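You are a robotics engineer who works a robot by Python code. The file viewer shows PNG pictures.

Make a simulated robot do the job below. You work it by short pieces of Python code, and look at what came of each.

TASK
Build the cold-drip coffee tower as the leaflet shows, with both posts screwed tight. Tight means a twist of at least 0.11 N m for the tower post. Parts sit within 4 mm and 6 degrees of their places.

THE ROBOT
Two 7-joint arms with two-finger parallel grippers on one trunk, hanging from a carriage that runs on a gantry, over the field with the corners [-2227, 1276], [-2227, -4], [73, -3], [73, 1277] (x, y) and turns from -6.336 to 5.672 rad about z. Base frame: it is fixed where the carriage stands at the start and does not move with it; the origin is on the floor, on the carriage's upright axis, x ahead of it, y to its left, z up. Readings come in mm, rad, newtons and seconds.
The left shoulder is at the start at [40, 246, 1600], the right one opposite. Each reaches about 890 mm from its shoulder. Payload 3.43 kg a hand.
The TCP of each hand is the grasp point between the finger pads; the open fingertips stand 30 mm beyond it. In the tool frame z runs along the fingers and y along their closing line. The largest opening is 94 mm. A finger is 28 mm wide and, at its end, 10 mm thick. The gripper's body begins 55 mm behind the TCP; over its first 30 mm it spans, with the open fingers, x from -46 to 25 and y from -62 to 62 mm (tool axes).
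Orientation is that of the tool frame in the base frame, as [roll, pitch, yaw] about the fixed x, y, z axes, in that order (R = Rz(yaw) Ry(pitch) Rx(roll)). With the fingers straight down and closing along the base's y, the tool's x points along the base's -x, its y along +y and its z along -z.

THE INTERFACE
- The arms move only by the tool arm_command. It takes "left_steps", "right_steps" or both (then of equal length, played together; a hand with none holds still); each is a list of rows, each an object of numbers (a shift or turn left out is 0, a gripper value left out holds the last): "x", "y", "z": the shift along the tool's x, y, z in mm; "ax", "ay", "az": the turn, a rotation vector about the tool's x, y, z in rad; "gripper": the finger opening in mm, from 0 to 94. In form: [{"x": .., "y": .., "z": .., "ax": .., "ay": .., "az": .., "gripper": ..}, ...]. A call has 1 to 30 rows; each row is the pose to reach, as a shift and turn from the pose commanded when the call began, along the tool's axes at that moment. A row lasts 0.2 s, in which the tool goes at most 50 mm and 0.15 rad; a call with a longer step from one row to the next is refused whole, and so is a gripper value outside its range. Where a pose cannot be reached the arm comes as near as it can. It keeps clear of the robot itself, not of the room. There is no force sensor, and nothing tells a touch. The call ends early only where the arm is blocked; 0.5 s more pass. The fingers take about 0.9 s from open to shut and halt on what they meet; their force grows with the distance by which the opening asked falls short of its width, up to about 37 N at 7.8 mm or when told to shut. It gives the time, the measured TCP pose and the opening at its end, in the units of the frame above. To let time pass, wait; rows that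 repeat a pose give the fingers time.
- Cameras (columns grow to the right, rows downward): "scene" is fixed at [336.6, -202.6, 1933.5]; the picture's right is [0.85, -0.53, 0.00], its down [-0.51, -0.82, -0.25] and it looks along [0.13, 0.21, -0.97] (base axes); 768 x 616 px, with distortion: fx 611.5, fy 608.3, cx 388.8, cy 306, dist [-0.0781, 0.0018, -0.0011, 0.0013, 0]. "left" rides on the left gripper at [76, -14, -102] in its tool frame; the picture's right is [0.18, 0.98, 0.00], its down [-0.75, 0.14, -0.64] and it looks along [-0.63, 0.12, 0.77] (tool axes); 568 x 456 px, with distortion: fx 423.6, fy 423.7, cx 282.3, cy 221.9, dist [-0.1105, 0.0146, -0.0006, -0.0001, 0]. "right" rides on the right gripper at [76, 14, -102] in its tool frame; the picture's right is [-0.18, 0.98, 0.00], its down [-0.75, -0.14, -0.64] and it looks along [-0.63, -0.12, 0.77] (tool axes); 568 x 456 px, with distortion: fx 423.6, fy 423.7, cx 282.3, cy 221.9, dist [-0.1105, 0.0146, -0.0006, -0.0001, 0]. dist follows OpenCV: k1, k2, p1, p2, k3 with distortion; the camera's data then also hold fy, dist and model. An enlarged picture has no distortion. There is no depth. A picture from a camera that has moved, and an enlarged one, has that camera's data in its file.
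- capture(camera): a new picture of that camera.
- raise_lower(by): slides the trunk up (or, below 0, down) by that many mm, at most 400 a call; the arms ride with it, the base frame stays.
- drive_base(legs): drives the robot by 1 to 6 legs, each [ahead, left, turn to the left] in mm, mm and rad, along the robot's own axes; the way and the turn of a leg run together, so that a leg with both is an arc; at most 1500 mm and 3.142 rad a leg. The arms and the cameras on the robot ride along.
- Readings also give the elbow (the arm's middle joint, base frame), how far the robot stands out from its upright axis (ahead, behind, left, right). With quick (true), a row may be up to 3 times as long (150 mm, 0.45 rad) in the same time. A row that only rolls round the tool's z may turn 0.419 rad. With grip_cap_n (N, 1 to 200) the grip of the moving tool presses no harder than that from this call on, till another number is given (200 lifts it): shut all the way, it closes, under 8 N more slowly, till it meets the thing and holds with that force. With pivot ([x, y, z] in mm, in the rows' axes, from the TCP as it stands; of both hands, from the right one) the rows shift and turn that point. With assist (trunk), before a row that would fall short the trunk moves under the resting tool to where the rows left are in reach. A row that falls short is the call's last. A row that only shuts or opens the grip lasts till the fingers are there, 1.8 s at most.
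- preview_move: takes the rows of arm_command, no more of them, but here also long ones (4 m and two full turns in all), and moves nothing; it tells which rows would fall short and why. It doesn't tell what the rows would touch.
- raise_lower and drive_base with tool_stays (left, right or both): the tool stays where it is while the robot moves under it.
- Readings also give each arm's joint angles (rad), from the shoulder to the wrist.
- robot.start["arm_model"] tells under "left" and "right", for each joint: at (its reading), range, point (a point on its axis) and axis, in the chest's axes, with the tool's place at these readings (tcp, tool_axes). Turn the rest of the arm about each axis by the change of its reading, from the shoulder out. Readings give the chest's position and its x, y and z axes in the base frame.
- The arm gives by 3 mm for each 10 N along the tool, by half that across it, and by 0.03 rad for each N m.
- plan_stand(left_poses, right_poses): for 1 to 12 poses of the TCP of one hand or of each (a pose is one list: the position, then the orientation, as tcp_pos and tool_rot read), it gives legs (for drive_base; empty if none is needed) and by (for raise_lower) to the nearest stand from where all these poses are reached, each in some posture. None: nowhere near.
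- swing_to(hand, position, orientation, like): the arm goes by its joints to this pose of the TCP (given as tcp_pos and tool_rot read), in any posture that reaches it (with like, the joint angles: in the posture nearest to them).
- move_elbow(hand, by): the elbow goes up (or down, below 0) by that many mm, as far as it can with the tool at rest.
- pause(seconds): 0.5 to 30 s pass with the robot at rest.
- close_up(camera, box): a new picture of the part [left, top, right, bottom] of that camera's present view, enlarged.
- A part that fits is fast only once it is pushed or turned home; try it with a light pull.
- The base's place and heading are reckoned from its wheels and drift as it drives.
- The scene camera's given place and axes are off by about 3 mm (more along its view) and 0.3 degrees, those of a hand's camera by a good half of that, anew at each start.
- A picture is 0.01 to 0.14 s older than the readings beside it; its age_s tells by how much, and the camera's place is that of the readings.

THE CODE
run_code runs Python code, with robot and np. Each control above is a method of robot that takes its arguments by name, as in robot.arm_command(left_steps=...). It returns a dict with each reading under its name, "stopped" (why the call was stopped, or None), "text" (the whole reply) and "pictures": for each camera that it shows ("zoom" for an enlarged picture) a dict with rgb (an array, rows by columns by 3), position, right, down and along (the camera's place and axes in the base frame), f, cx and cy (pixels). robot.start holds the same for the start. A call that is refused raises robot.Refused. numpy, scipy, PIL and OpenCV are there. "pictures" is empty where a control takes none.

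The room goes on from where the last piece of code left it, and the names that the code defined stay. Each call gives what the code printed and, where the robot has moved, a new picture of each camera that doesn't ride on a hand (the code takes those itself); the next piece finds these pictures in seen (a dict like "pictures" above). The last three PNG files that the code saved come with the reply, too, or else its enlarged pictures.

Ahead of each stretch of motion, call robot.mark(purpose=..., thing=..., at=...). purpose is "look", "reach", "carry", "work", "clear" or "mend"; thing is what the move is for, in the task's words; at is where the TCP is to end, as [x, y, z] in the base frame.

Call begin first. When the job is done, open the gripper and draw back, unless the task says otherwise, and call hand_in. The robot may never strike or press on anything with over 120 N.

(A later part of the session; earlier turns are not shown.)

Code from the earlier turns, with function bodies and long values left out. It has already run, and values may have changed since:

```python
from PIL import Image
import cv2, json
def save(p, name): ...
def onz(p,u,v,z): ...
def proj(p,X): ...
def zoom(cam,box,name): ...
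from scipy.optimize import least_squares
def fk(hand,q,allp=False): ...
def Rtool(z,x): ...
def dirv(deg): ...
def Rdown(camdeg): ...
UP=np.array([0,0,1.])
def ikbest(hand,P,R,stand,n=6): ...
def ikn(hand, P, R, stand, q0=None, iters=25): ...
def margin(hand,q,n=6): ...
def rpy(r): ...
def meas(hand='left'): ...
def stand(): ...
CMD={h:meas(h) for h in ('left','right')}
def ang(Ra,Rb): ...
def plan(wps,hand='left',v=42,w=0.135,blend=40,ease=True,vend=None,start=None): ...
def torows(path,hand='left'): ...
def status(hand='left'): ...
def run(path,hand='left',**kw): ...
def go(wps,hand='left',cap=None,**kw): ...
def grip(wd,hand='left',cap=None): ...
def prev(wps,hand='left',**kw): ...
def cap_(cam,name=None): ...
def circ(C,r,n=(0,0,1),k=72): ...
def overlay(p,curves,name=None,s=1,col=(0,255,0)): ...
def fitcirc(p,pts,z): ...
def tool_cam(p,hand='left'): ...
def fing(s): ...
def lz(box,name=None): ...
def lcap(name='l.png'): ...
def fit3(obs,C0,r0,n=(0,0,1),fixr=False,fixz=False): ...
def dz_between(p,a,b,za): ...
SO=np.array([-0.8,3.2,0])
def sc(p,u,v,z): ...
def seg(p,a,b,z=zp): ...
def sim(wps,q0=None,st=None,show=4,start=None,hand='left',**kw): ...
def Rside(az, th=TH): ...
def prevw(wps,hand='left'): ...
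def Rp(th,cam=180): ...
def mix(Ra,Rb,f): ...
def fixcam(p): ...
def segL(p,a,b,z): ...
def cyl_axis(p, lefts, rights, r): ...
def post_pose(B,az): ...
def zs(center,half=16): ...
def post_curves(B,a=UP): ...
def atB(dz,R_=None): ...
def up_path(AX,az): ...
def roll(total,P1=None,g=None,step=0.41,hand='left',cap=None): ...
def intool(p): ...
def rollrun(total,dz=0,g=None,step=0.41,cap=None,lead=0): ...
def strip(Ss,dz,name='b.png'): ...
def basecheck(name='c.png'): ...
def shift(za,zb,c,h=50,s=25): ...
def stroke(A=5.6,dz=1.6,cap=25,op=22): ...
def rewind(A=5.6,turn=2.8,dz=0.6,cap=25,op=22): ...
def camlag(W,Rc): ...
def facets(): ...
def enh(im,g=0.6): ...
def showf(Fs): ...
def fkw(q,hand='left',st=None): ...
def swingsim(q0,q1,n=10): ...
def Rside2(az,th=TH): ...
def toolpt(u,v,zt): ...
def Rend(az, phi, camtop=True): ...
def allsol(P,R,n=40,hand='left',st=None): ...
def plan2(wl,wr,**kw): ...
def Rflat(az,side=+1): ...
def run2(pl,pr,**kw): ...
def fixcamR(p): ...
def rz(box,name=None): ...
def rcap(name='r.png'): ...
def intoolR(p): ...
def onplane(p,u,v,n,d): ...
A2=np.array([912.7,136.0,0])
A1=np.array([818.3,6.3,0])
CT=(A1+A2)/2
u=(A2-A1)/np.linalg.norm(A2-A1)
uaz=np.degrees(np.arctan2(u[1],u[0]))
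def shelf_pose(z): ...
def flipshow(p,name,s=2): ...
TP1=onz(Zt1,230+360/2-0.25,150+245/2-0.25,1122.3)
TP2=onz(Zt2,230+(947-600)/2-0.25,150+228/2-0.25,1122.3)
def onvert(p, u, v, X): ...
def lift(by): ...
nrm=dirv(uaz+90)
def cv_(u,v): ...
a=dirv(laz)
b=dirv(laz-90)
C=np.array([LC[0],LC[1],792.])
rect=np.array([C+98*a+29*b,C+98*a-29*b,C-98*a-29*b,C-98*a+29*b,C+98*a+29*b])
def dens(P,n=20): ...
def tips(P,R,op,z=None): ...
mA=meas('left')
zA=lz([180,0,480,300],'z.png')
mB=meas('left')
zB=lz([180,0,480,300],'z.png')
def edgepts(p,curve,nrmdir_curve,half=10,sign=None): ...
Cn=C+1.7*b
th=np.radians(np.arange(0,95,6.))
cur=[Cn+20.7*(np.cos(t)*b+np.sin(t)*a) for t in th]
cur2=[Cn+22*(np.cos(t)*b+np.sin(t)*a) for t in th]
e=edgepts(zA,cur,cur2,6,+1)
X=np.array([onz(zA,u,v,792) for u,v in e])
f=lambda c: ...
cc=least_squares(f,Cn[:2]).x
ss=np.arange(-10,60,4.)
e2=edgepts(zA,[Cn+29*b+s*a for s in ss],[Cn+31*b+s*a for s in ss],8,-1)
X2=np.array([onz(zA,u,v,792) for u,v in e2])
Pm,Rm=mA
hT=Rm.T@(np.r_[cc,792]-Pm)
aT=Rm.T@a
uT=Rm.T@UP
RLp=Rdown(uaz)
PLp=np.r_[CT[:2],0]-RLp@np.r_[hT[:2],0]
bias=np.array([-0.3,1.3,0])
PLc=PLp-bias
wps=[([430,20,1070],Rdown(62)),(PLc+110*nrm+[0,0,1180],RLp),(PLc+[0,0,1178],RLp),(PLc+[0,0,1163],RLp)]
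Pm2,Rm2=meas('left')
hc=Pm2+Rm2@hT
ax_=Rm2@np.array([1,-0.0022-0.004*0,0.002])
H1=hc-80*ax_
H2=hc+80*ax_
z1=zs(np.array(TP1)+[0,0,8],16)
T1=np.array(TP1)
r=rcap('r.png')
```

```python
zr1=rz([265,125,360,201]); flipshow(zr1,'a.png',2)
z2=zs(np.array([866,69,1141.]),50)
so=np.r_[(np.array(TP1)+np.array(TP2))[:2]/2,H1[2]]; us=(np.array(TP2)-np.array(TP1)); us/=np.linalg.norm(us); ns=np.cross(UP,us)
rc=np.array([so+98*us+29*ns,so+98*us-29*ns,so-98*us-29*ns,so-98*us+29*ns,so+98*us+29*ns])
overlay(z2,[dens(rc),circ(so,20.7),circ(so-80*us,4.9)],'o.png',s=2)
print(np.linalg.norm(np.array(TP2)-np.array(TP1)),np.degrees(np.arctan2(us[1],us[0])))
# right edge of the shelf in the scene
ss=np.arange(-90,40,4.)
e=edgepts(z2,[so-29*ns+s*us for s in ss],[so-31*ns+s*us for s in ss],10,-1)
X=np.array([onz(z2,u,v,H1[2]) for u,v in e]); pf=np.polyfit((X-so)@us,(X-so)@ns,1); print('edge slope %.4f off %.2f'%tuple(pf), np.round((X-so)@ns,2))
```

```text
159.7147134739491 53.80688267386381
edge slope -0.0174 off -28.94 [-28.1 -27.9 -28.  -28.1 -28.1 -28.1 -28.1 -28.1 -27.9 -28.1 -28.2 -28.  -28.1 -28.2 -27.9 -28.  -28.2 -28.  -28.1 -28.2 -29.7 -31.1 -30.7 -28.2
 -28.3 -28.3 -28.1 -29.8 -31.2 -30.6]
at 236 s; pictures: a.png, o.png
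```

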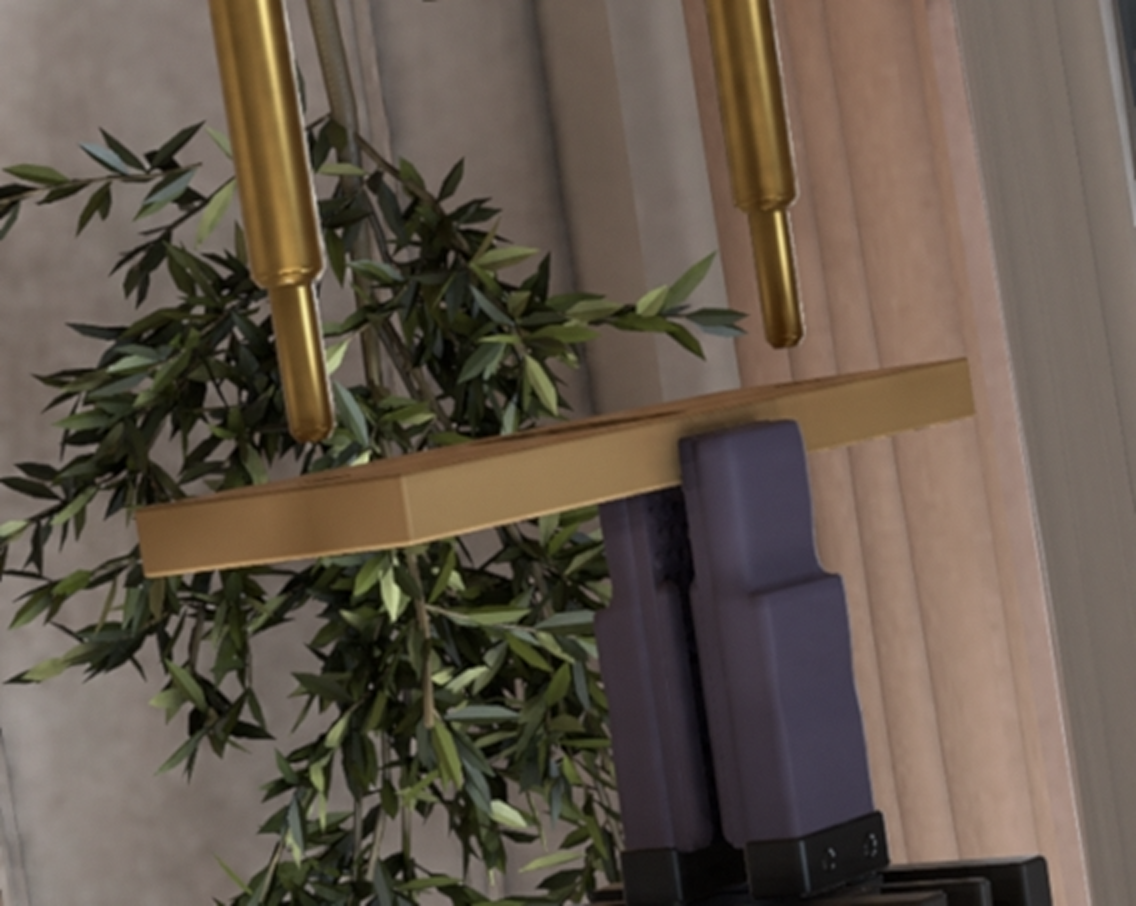

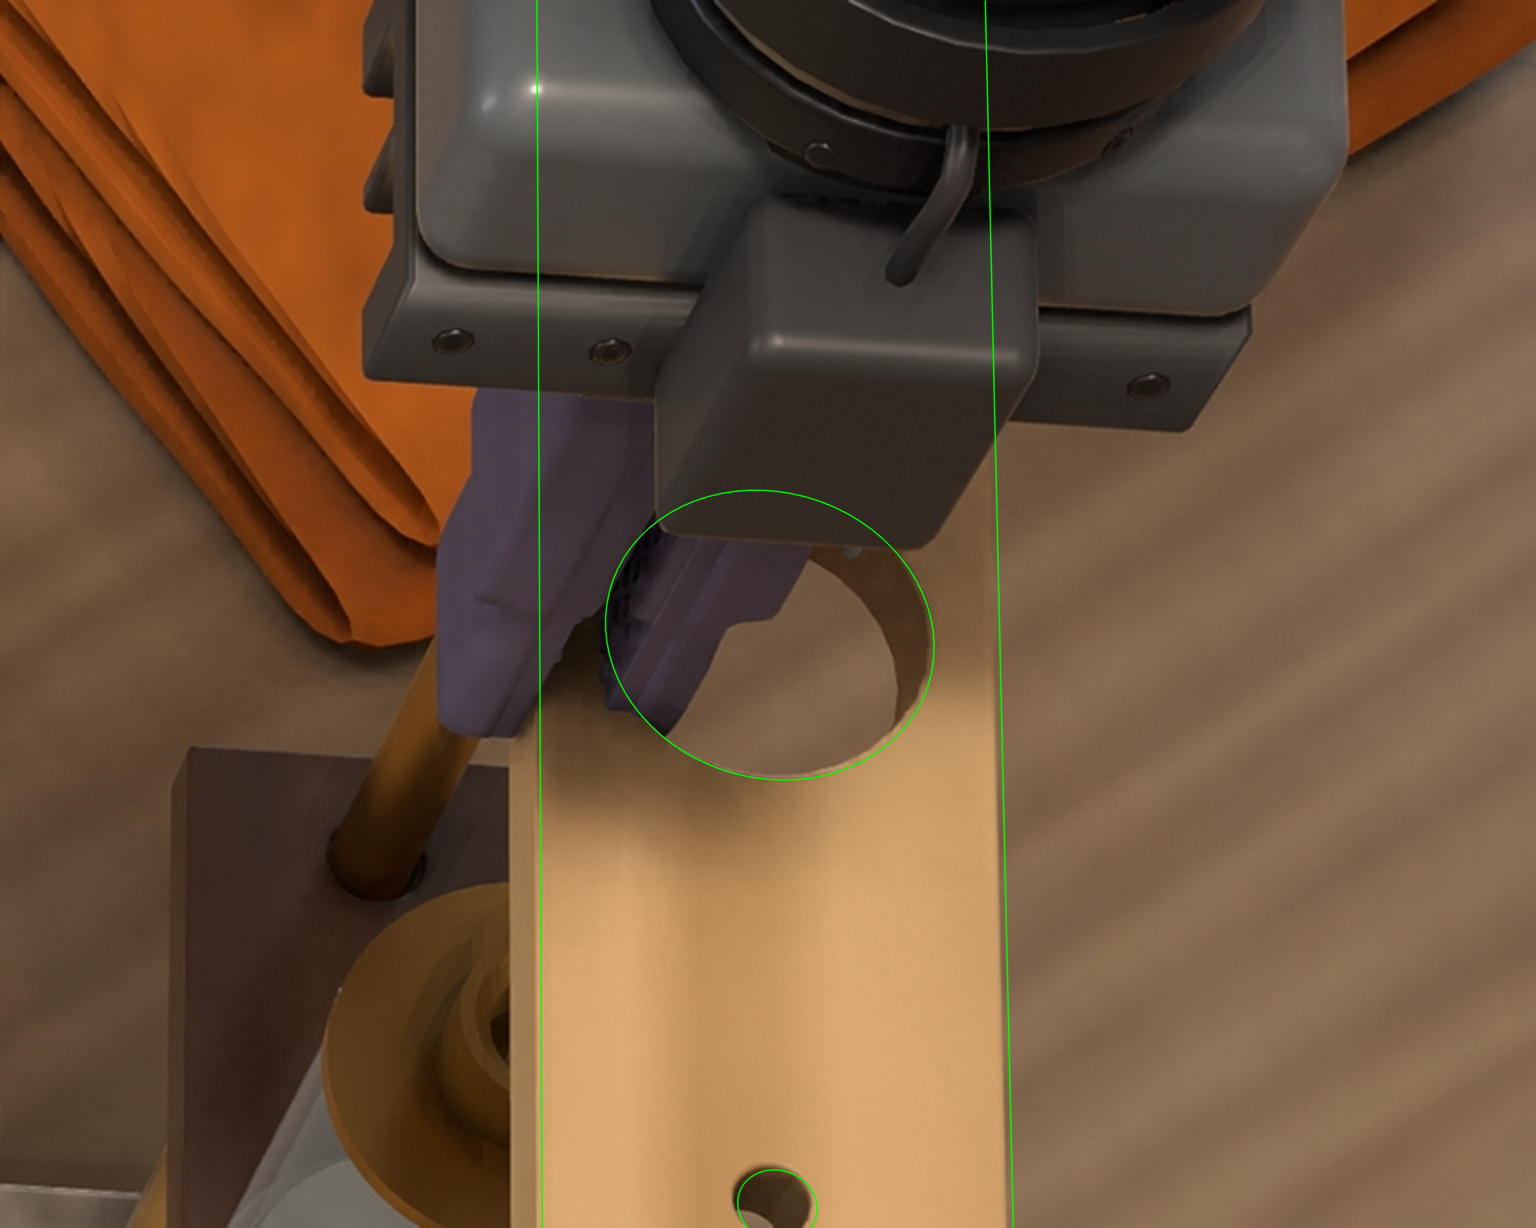

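```python
PL2=PLc-0.6*nrm-0.25*u
go([(PL2+[0,0,1157],RLp),(PL2+[0,0,1145],RLp)],v=6)
lD=lcap('l.png')
zr1=rz([265,125,360,201]); flipshow(zr1,'a.png',1)
z1=zs(np.array(TP1),16); save(z1,'z1.png')
```

```text
t=237.8 stop=None tcp=[ 845.9   86.2 1145.3] d=[-0.5  1.4  0.3] drot(mrad)=[ 2.8 -1.3  0.4] grip=7.7 q=[0.97, 1.52, -1.3, 1.05, -1.27, 0.13, 0.38] elbow=[ 657.6  284.  1490.5] chestz=1512.4
at 238 s; pictures: scene, l.png, a.png, z1.png
```

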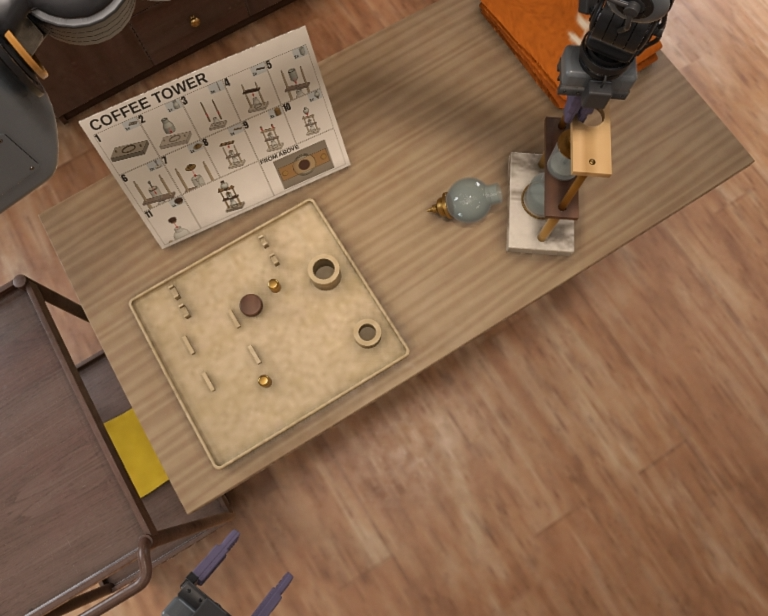

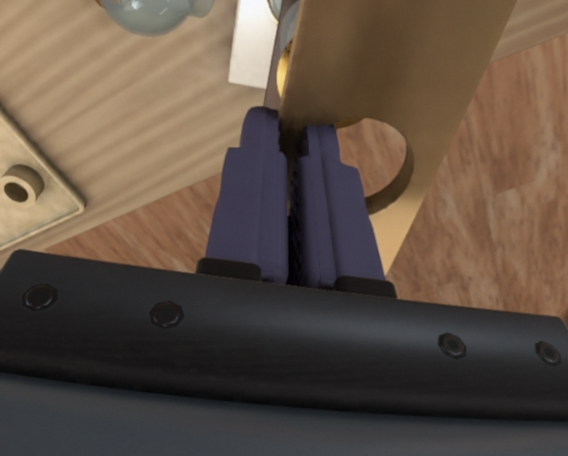

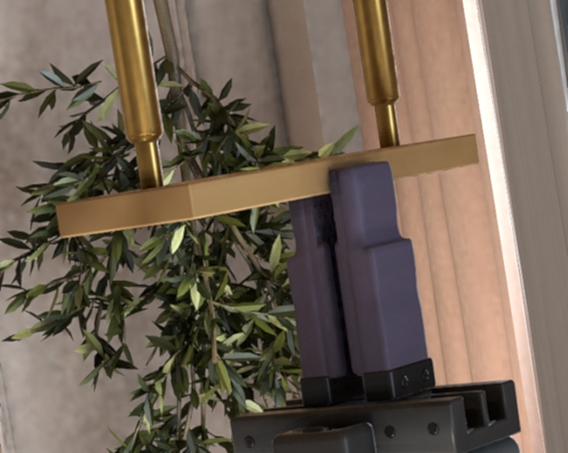

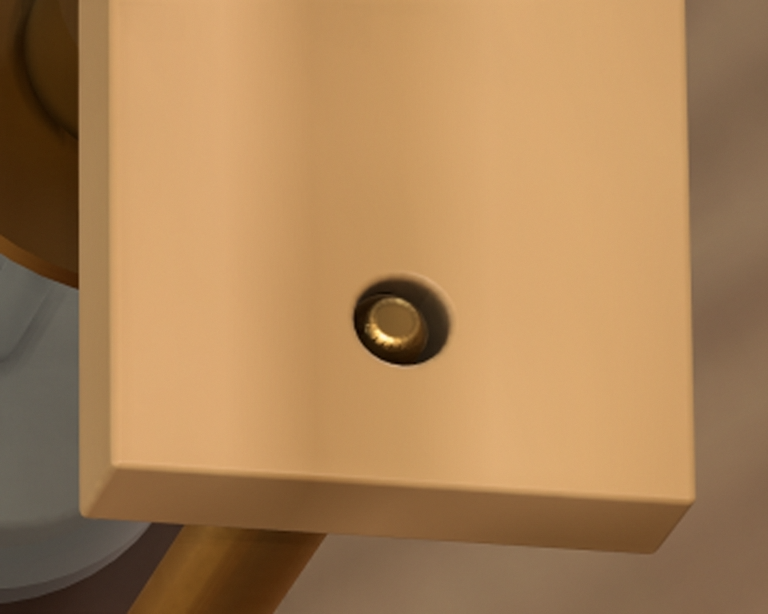

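```python
go([(PL2+[0,0,1126.0],RLp)],v=9)
lE=lcap('l.png')
zr1=rz([265,115,360,191]); flipshow(zr1,'a.png',2)
z1=zs(np.array(TP1)-[0,0,10],16); save(z1,'z1.png')
```

```text
t=238.8 stop=None tcp=[ 847.3   85.2 1129.4] d=[0.9 0.4 3.4] drot(mrad)=[ 0.5 -1.1  0.4] grip=7.7 q=[0.94, 1.49, -1.31, 1.03, -1.23, 0.15, 0.38] elbow=[ 656.7  278.5 1484.9] chestz=1512.6
at 239 s; pictures: scene, l.png, a.png, z1.png
```

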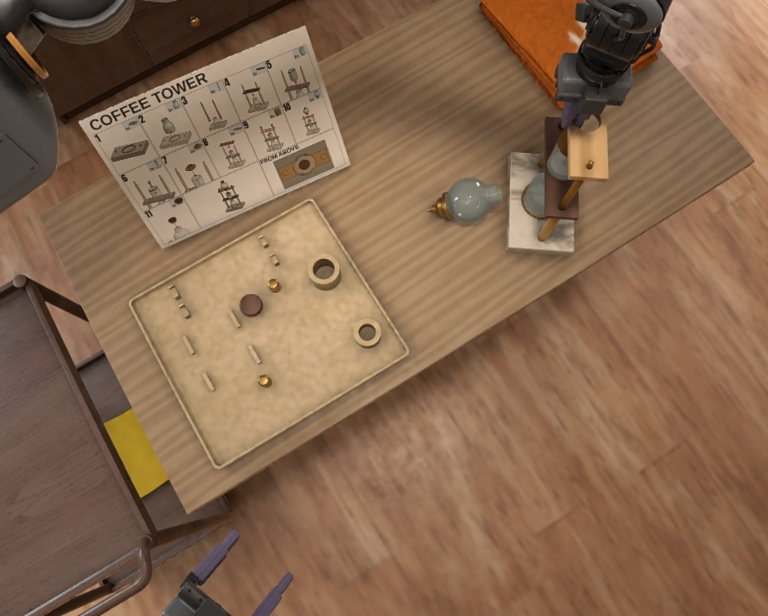

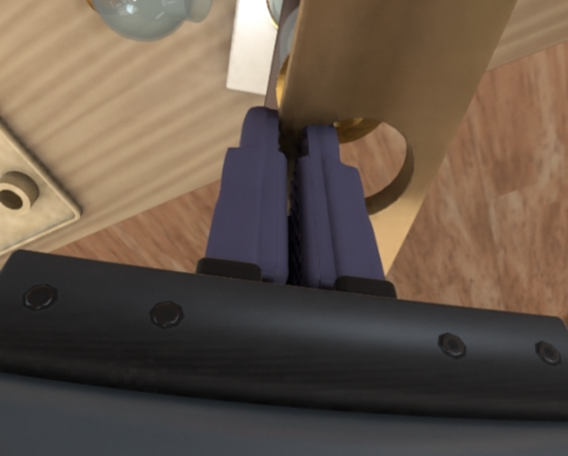

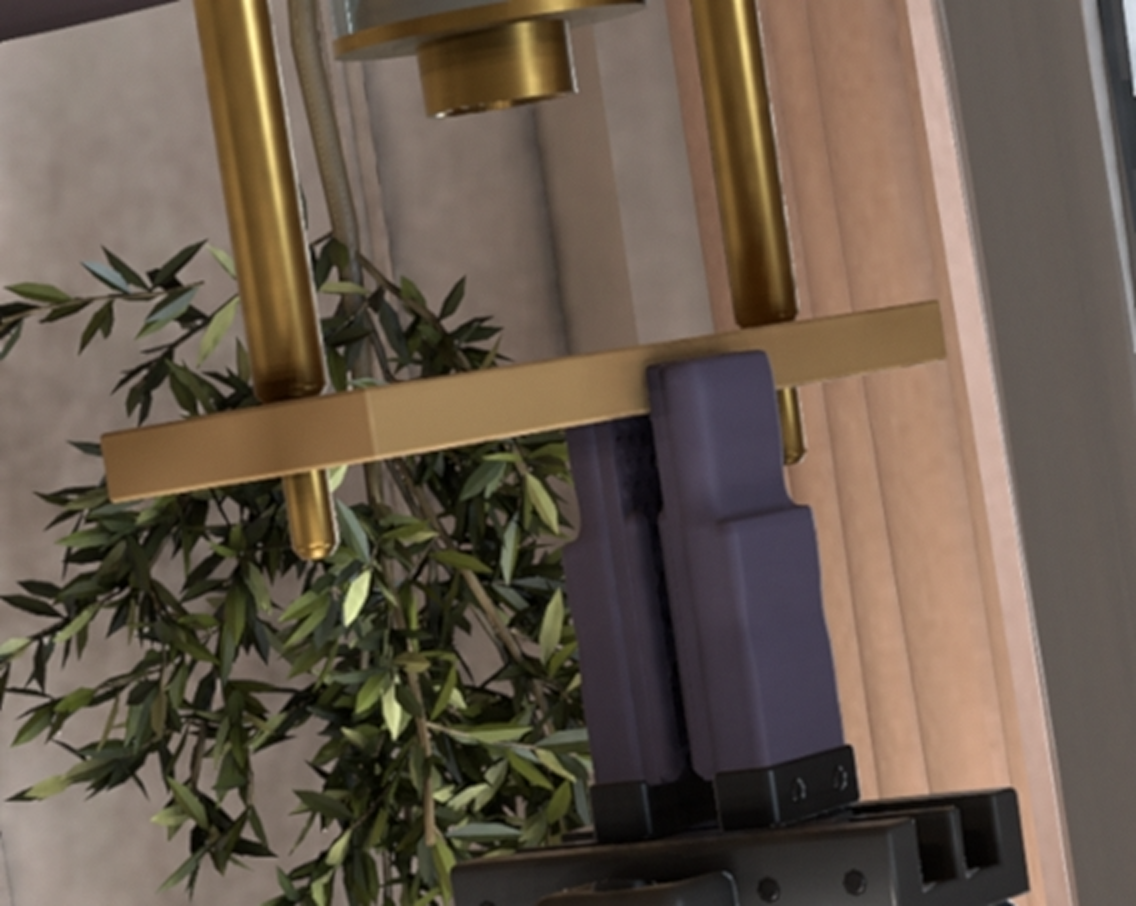

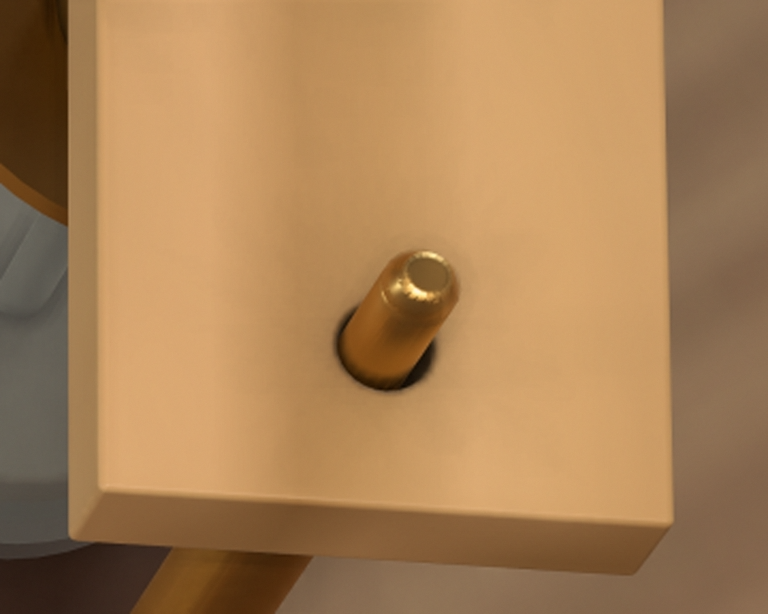

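```python
zoom('scene',[250,75,345,151],'z1.png')
zoom('scene',[150,160,260,248],'z2.png')
zc=zoom('scene',[230,270,290,320],'z3.png')
```

```text
at 239 s; pictures: z1.png, z2.png, z3.png
```

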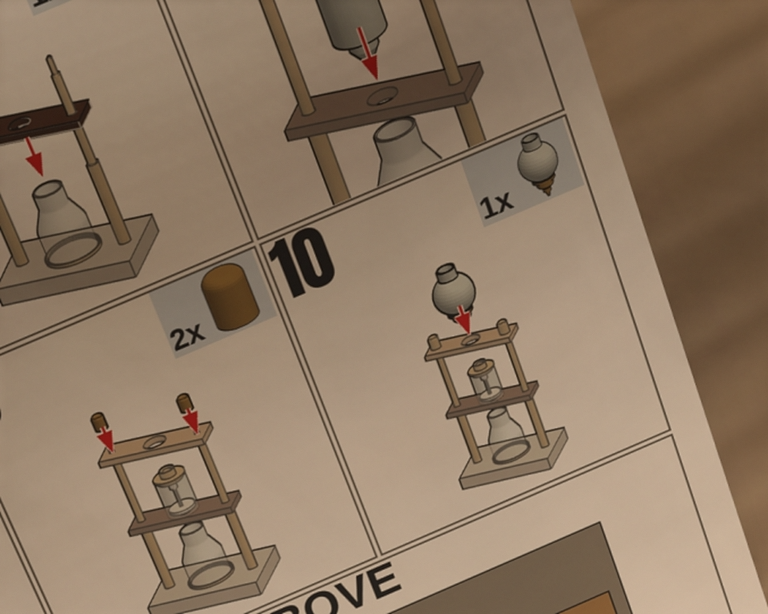

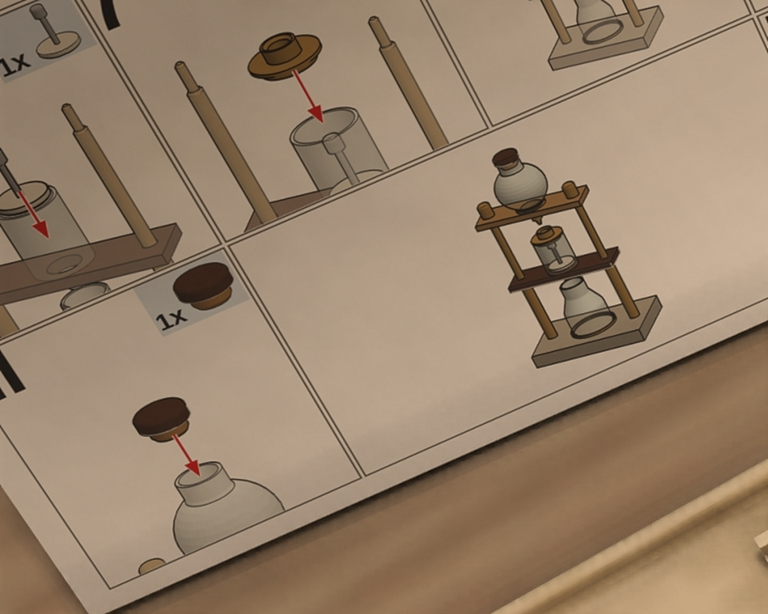

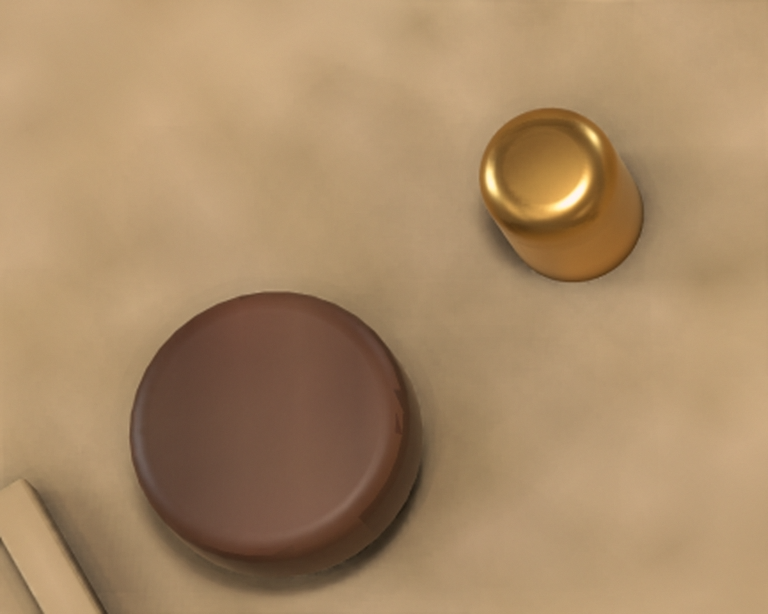

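```python
CBb=fitcirc(zc,[(643,215),(632,252),(605,275),(572,281),(540,273),(637,185)],787); print('B bottom',CBb)
zA2=zoom('scene',[244,365,284,397],'z1.png')
for h in (805,808,811,814): print(h,fitcirc(zc,[(481,178),(492,138),(520,114),(552,108),(585,117)],h))
for h in (808,812,816,820): print('stopper',h,fitcirc(zc,[(130,430),(150,360),(200,312),(275,291),(340,305),(385,345)],h))
```

```text
B bottom (array([325.4, 197.9, 787. ]), 10.78, 0.15)
805 (array([325.3, 200.7, 805. ]), 10.48, 0.08)
808 (array([325.3, 199.6, 808. ]), 10.45, 0.08)
811 (array([325.4, 198.6, 811. ]), 10.42, 0.08)
814 (array([325.4, 197.5, 814. ]), 10.4, 0.08)
stopper 808 (array([268.2, 186.6, 808. ]), 21.73, 0.11)
stopper 812 (array([268.4, 185.2, 812. ]), 21.65, 0.11)
stopper 816 (array([268.6, 183.9, 816. ]), 21.58, 0.11)
stopper 820 (array([268.9, 182.5, 820. ]), 21.5, 0.11)
at 239 s; pictures: z1.png
```

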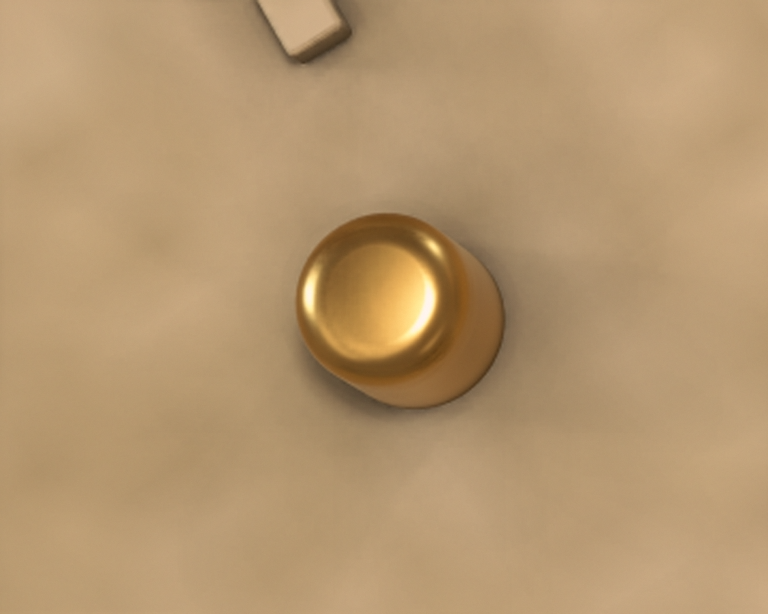

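```python
CAb=fitcirc(zA2,[(505,315),(495,360),(465,394),(420,408),(380,402),(497,280)],787); print('A bottom',CAb)
for h in (808,811,814): print(h,fitcirc(zA2,[(296,300),(306,255),(340,223),(385,213),(425,222),(305,345)],h))
capA=np.r_[CAb[0][:2]+np.array(SO[:2]),0]; capB=np.r_[CBb[0][:2]+np.array(SO[:2]),0]; print(capA,capB)
RC=RLp
P=CMD['left'][0].copy()
wB=[(np.r_[P[:2],1165],RC,26),(np.r_[P[:2],1165]+80*nrm,RC,36),(capB+[30,-10,945],RC,36),(capB+[0,0,875],RC,36)]
prev(wB+[(capB+[0,0,823],RC)])
prev([(capB+[0,0,823],RC),(capB+[0,0,900],RC),(A2+100*nrm+[0,0,1172],RC),(A2+[0,0,1172],RC),(A2+[0,0,1140],RC)],v=45)
```

```text
A bottom (array([218.7,  44.8, 787. ]), 11.14, 0.1)
808 (array([218.2,  45.7, 808. ]), 10.81, 0.26)
811 (array([218.6,  45. , 811. ]), 10.78, 0.26)
814 (array([218.9,  44.3, 814. ]), 10.75, 0.26)
[217.9  48.    0. ] [324.6 201.1   0. ]
19 rows; every row is in reach
33 rows; every row is in reach
at 239 s; pictures: scene
```

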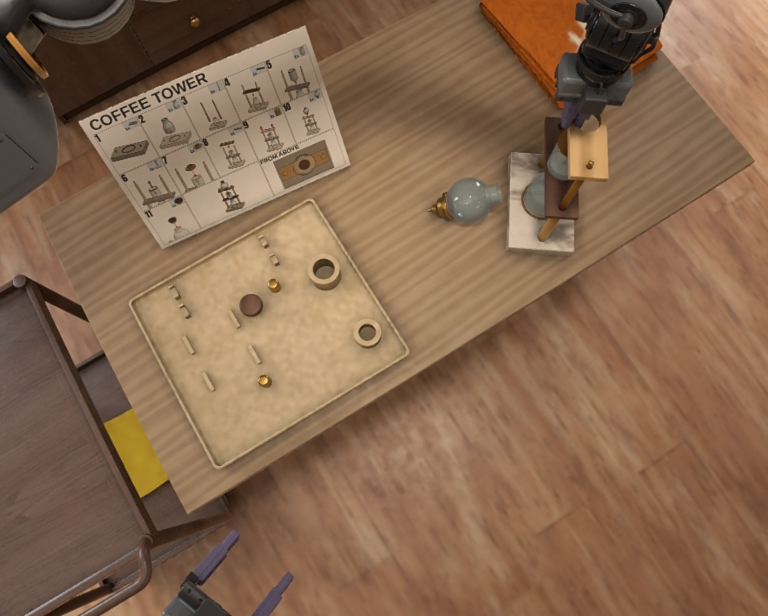

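```python
robot.mark(purpose='clear',thing='light shelf',at=[float(x) for x in wB[0][0]])
run([(np.r_[P[:2],1128.6],RC,26),(np.r_[P[:2],1128.6],RC,26),(np.r_[P[:2],1128.6],RC,26)])
robot.mark(purpose='reach',thing='cap',at=[float(capB[0]),float(capB[1]),823.])
go(wB,blend=25)
l=lcap('l.png')
zl=lz([200,20,440,212])
overlay(zl,[circ(capB+[0,0,787],10.9),circ(capB+[0,0,812.5],10.9)]+tips(capB+[0,0,823],RC,36),'o.png')
zr1=rz([265,115,360,191]); flipshow(zr1,'a.png',1)
```

```text
t=239.5 stop=None tcp=[ 847.2   85.1 1129.1] d=[0.8 0.3 0.5] drot(mrad)=[ 0.5 -1.1 -1.6] grip=25.7 q=[0.94, 1.49, -1.31, 1.03, -1.23, 0.15, 0.38] elbow=[ 656.7  278.5 1484.9] chestz=1512.3
t=243.5 stop=None tcp=[323.9 201.6 875.2] d=[-0.7  0.5  0.2] drot(mrad)=[ 2.1 -2.2  0.4] grip=35.6 q=[0.57, 0.91, -1.95, 1.88, -0.4, -0.84, 1.36] elbow=[ 581.5  206.  1314.9] chestz=1515.8
at 244 s; pictures: scene, l.png, o.png, a.png
```

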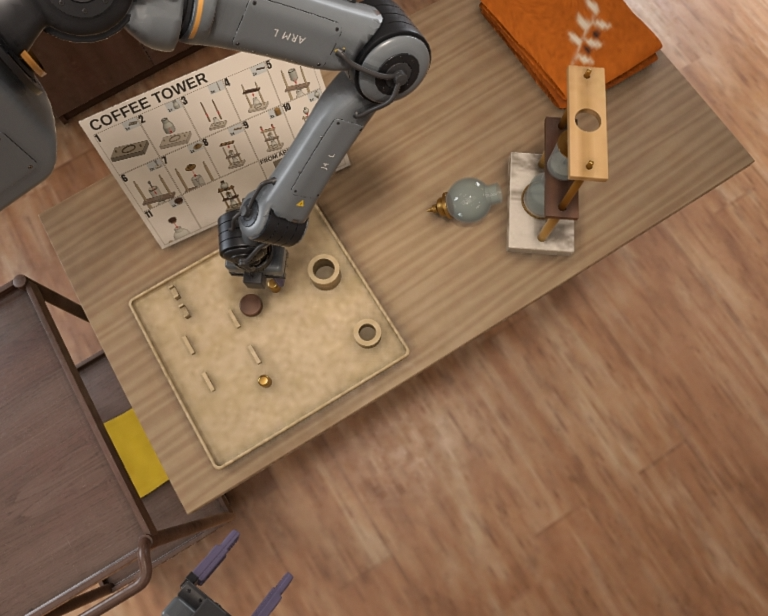

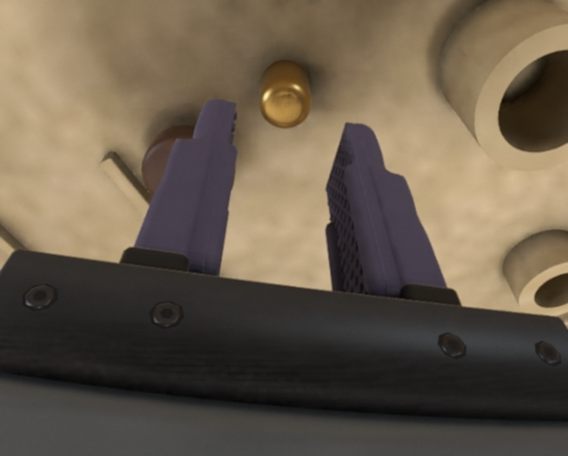

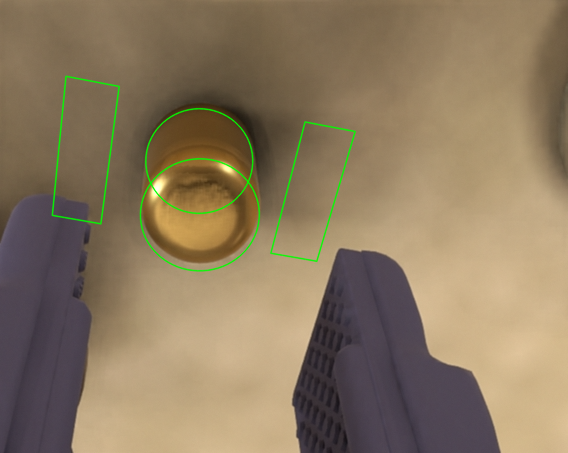

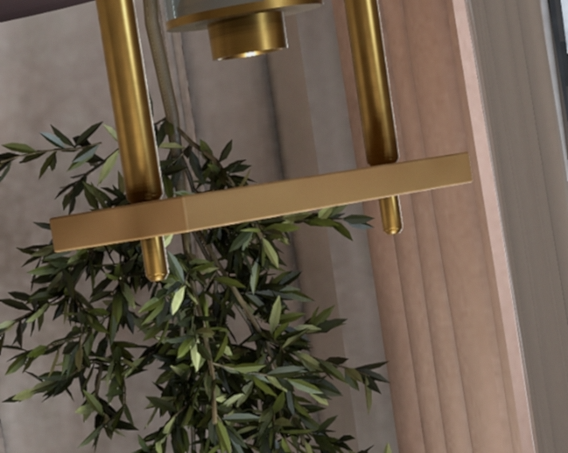

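```python
zl2=lz([246,50,326,135],'z1.png')
zp1=zs(np.array(TP1),10); zp2=zs(np.array(TP2),10)
im=np.hstack([overlay(zp1,[circ(TP1,2.2),circ(np.r_[TP1[:2],1106.9],4.9)]),overlay(zp2,[circ(TP2,2.2),circ(np.r_[TP2[:2],1106.9],4.9)])]); Image.fromarray(im).save('o.png')
```

```text
at 244 s; pictures: z1.png, o.png
```

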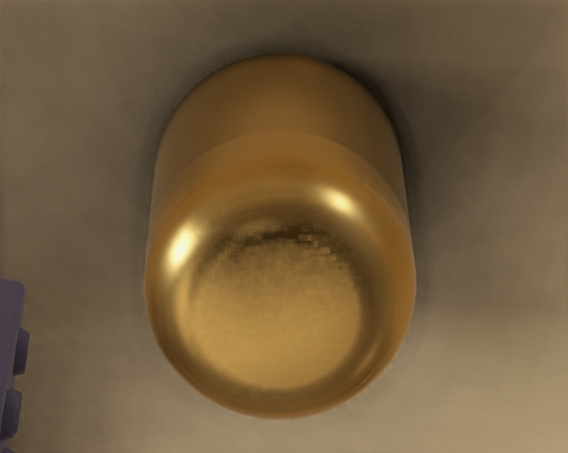

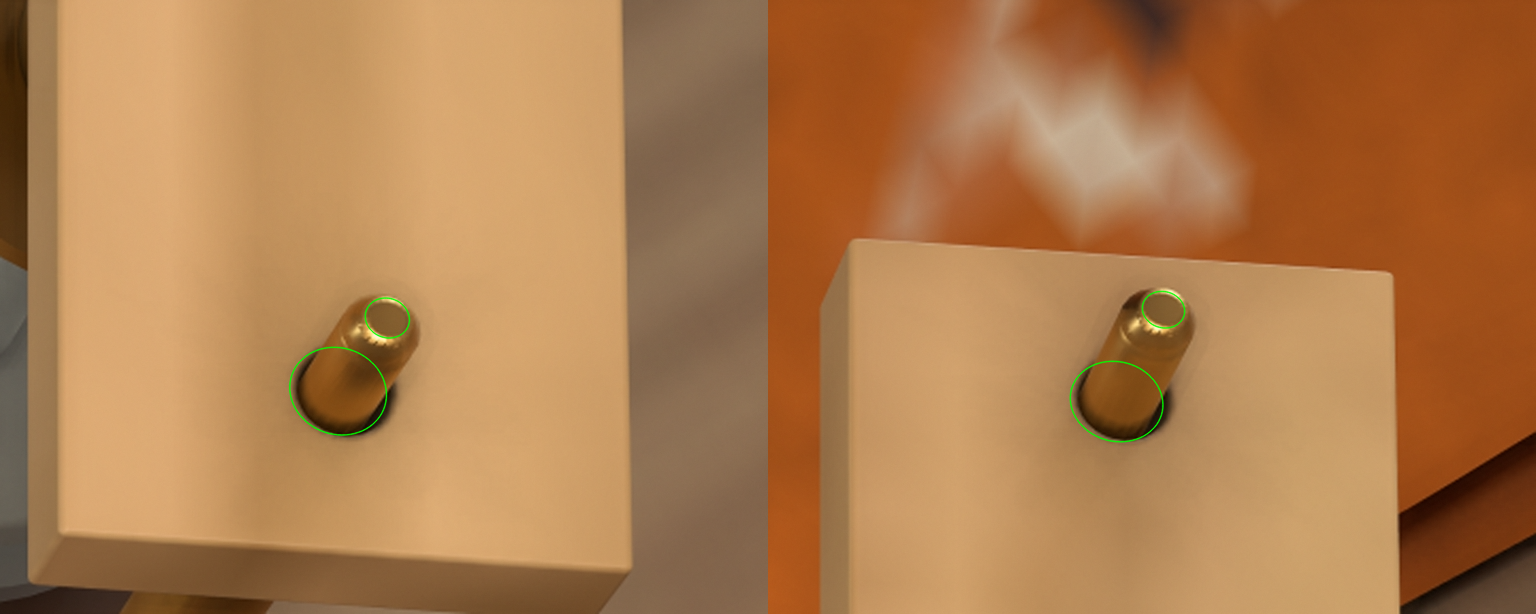

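```python
pb=[(165,135),(190,95),(230,65),(280,55),(330,66),(370,95),(395,135)]; pt=[(146,290),(160,345),(200,392),(280,418),(350,398),(400,345),(416,285)]
for h in (784,786,788): print('bot',h,fitcirc(zl2,pb,h))
for h in (808,810,812,814): print('top',h,fitcirc(zl2,pt,h))
```

```text
bot 784 (array([324.8, 200.7, 784. ]), 11.0, 0.06)
bot 786 (array([325.1, 201.4, 786. ]), 10.89, 0.06)
bot 788 (array([325.5, 202.1, 788. ]), 10.77, 0.06)
top 808 (array([324.6, 200.5, 808. ]), 11.04, 0.11)
top 810 (array([325. , 201.3, 810. ]), 10.91, 0.11)
top 812 (array([325.4, 202.1, 812. ]), 10.78, 0.11)
top 814 (array([325.8, 202.9, 814. ]), 10.65, 0.11)
at 244 s; pictures: none, as the robot has not moved
```

```python
GB=np.array([325.6,200.6,821.0])
go([(GB,RC,32)],v=25)
grip(0,cap=30)
mB=meas('left'); zg=lz([230,70,370,182],'z1.png')
```

```text
t=245.0 stop=None tcp=[325.2 200.9 821.5] d=[-0.4  0.3  0.5] drot(mrad)=[-4.2  1.1 -0.6] grip=31.7 q=[0.53, 0.8, -1.99, 1.68, -0.29, -0.75, 1.31] elbow=[ 554.4  201.2 1291. ] chestz=1515.6
t=245.9 stop=None tcp=[325.2 200.9 821.4] d=[-0.4  0.3  0.4] drot(mrad)=[-4.2  1.1 -0.6] grip=20.2 q=[0.53, 0.8, -1.99, 1.68, -0.29, -0.75, 1.31] elbow=[ 554.4  201.2 1291. ] chestz=1515.7
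at 246 s; pictures: scene, z1.png
```

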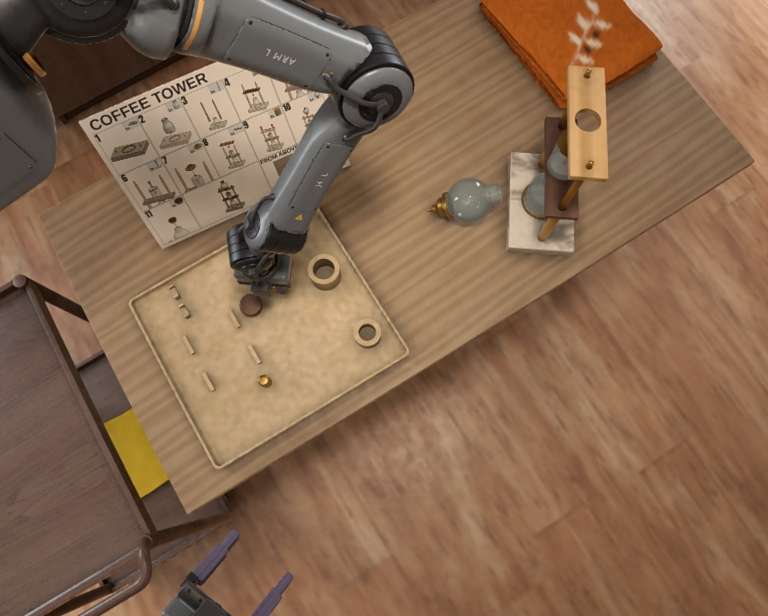

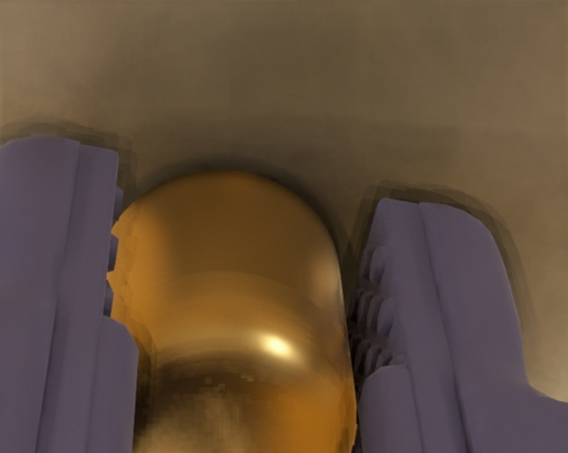

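```python
pb=[(125,212),(160,185),(215,171),(265,178),(305,203),(330,240)]
for h in (784,785,786): c=fitcirc(zg,pb,h); print(h,c,mB[1].T@(c[0]-mB[0]))
cT=mB[1].T@(fitcirc(zg,pb,785)[0]-mB[0])
PB=A2-RC@np.r_[cT[:2],0]-np.array([-0.4,1.4,0])
zh=1122.3+cT[2]+7
print(PB,zh)
wps=[(GB+[0,0,80],RC),(PB+100*nrm+[0,0,zh+8],RC),(PB+[0,0,zh+8],RC),(PB+[0,0,zh],RC)]
robot.mark(purpose='carry',thing='cap',at=[float(A2[0]),float(A2[1]),1106.9+float(cT[2])])
go(wps,blend=30)
l=lcap('l.png')
zr1=rz([290,125,370,189]); flipshow(zr1,'a.png',1)
zp2=zs(np.array(TP2)+[0,0,8],16); save(zp2,'z2.png')
```

```text
784 (array([325.6, 200.8, 784. ]), 11.0, 0.05) [ 0.3  0.3 37.4]
785 (array([325.8, 201.3, 785. ]), 10.93, 0.05) [ 0.9  0.2 36.4]
786 (array([326. , 201.9, 786. ]), 10.85, 0.05) [ 1.4  0.  35.4]
[912.5 134.    0. ] 1165.6971583084423
t=250.4 stop=None tcp=[ 911.1  135.7 1164.5] d=[-1.4  1.7 -1.2] drot(mrad)=[ 0.3  0.5 -0.6] grip=20.2 q=[1.0, 1.38, -1.18, 0.51, -1.4, 0.1, -0.07] elbow=[ 652.8  247.5 1481.4] chestz=1518.9
at 250 s; pictures: scene, l.png, a.png, z2.png
```

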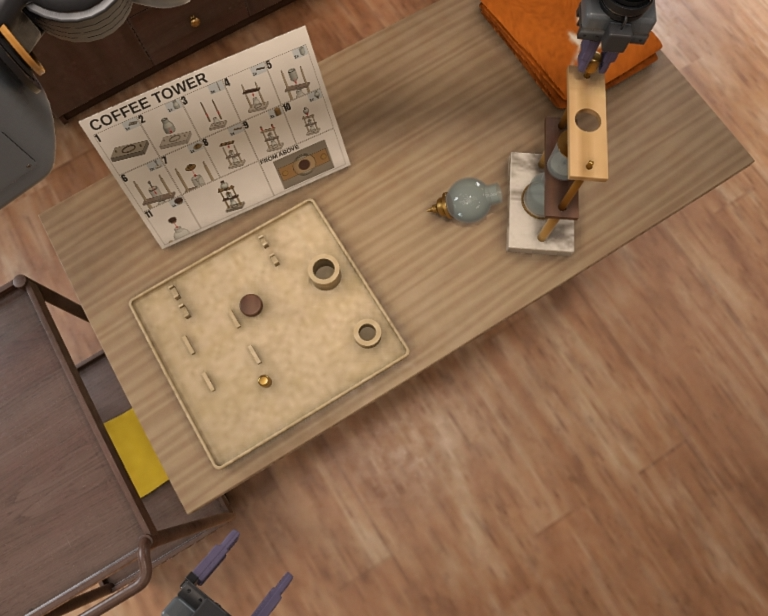

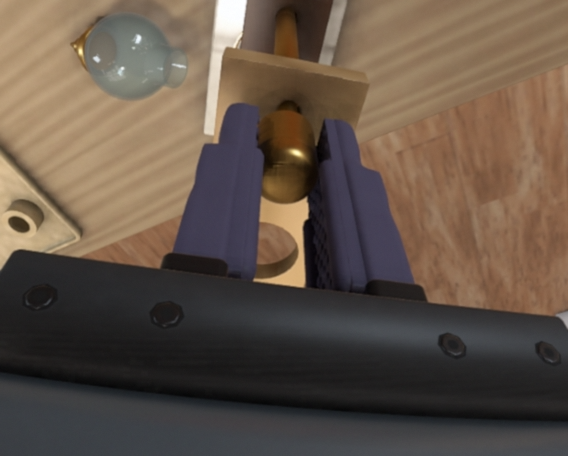

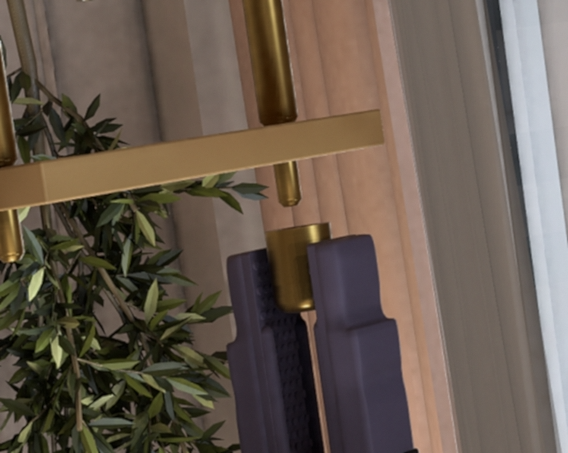

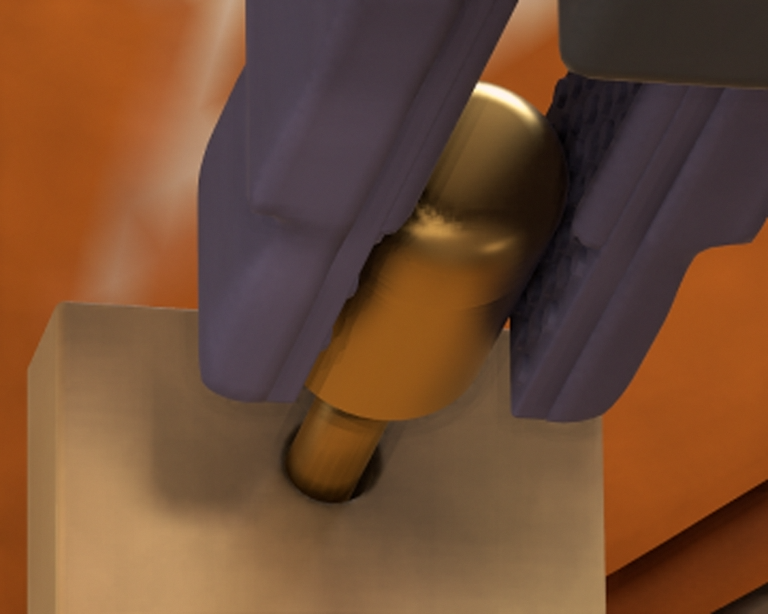

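```python
zr2=rz([315,145,347,171]); flipshow(zr2,'a.png',2)
zl3=lz([248,80,328,144]); flipshow(zl3,'b.png',2)
pts=[(308,388),(335,408),(365,418),(400,421),(430,415),(455,400),(470,380)]
for h in (1126,1127,1128,1129,1130): c=fitcirc(zp2,pts,h); print(h,c,c[0][:2]-np.array(TP2)[:2])
```

```text
1126 (array([ 914.6,  134.4, 1126. ]), 10.28, 0.11) [0.9 1.3]
1127 (array([ 913.9,  133.9, 1127. ]), 10.27, 0.11) [0.2 0.9]
1128 (array([ 913.2,  133.5, 1128. ]), 10.26, 0.11) [-0.5  0.4]
1129 (array([ 912.5,  133.1, 1129. ]), 10.25, 0.11) [-1.2  0. ]
1130 (array([ 911.7,  132.7, 1130. ]), 10.23, 0.11) [-1.9 -0.4]
at 250 s; pictures: a.png, b.png
```

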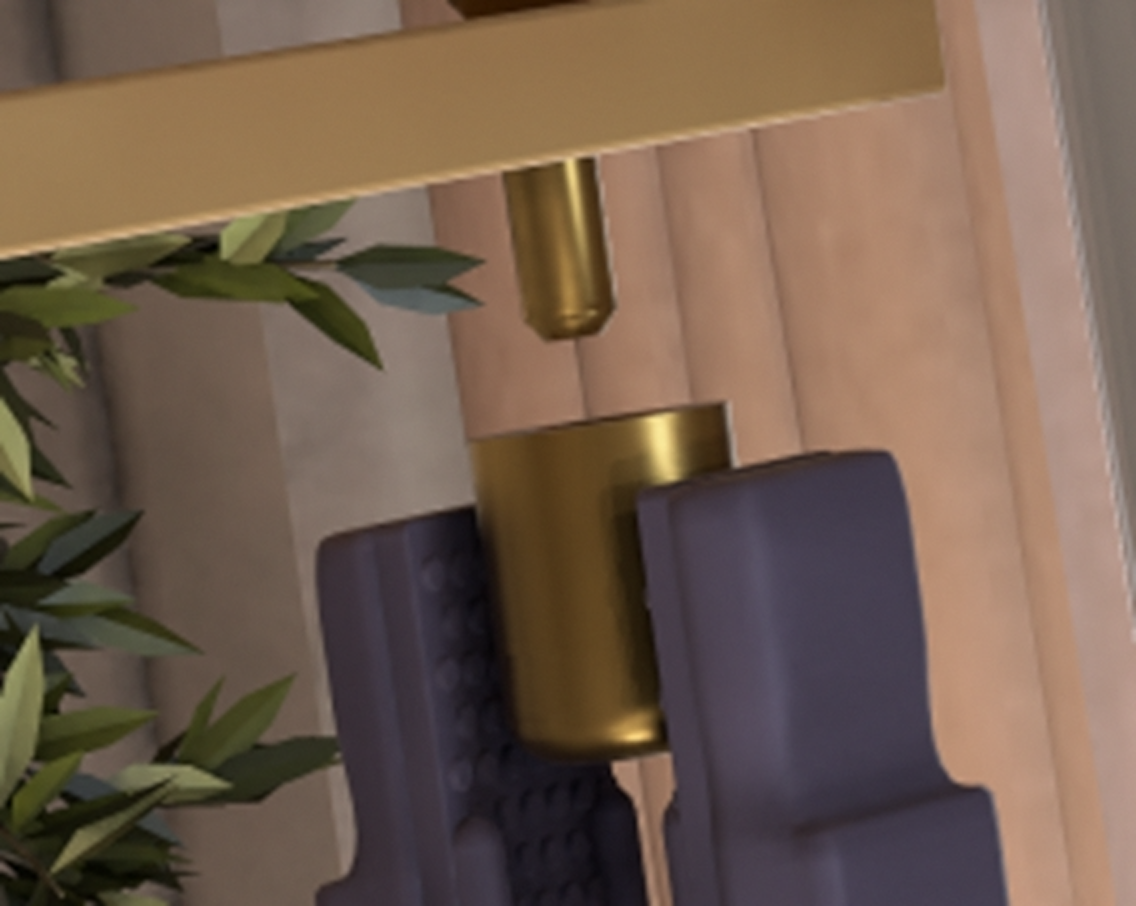

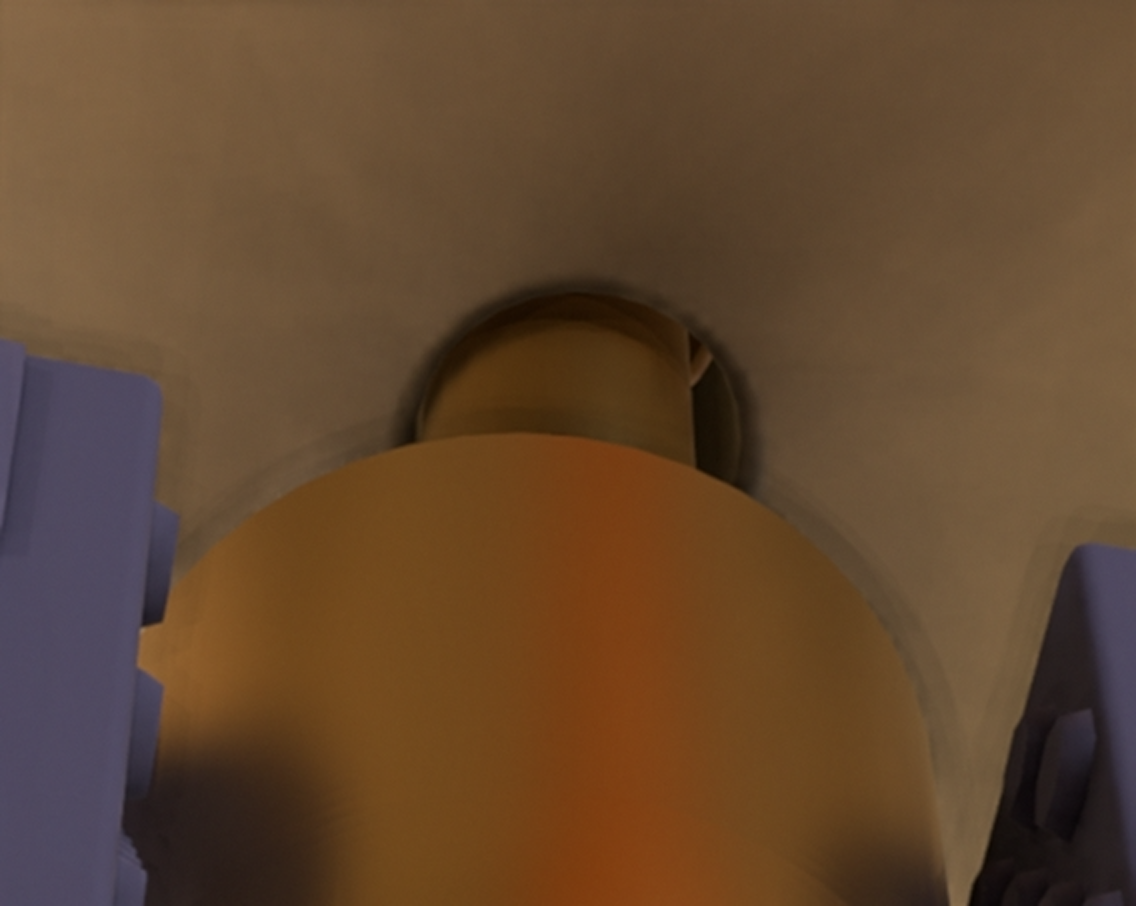

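```python
PB2=PB+[1.0,-0.55,0]
go([(PB2+[0,0,zh-4],RC),(PB2+[0,0,zh-12],RC)],v=5)
zr2=rz([315,145,347,171]); flipshow(zr2,'a.png',1)
zl3=lz([248,80,328,144],'b.png')
```

```text
t=251.6 stop=None tcp=[ 912.9  133.6 1153.4] d=[-0.6  0.2 -0.3] drot(mrad)=[-0.3 -0.5 -0.6] grip=20.2 q=[1.04, 1.36, -1.3, 0.48, -1.36, 0.17, -0.06] elbow=[ 651.7  239.6 1469.6] chestz=1515.9
at 252 s; pictures: scene, a.png, b.png
```

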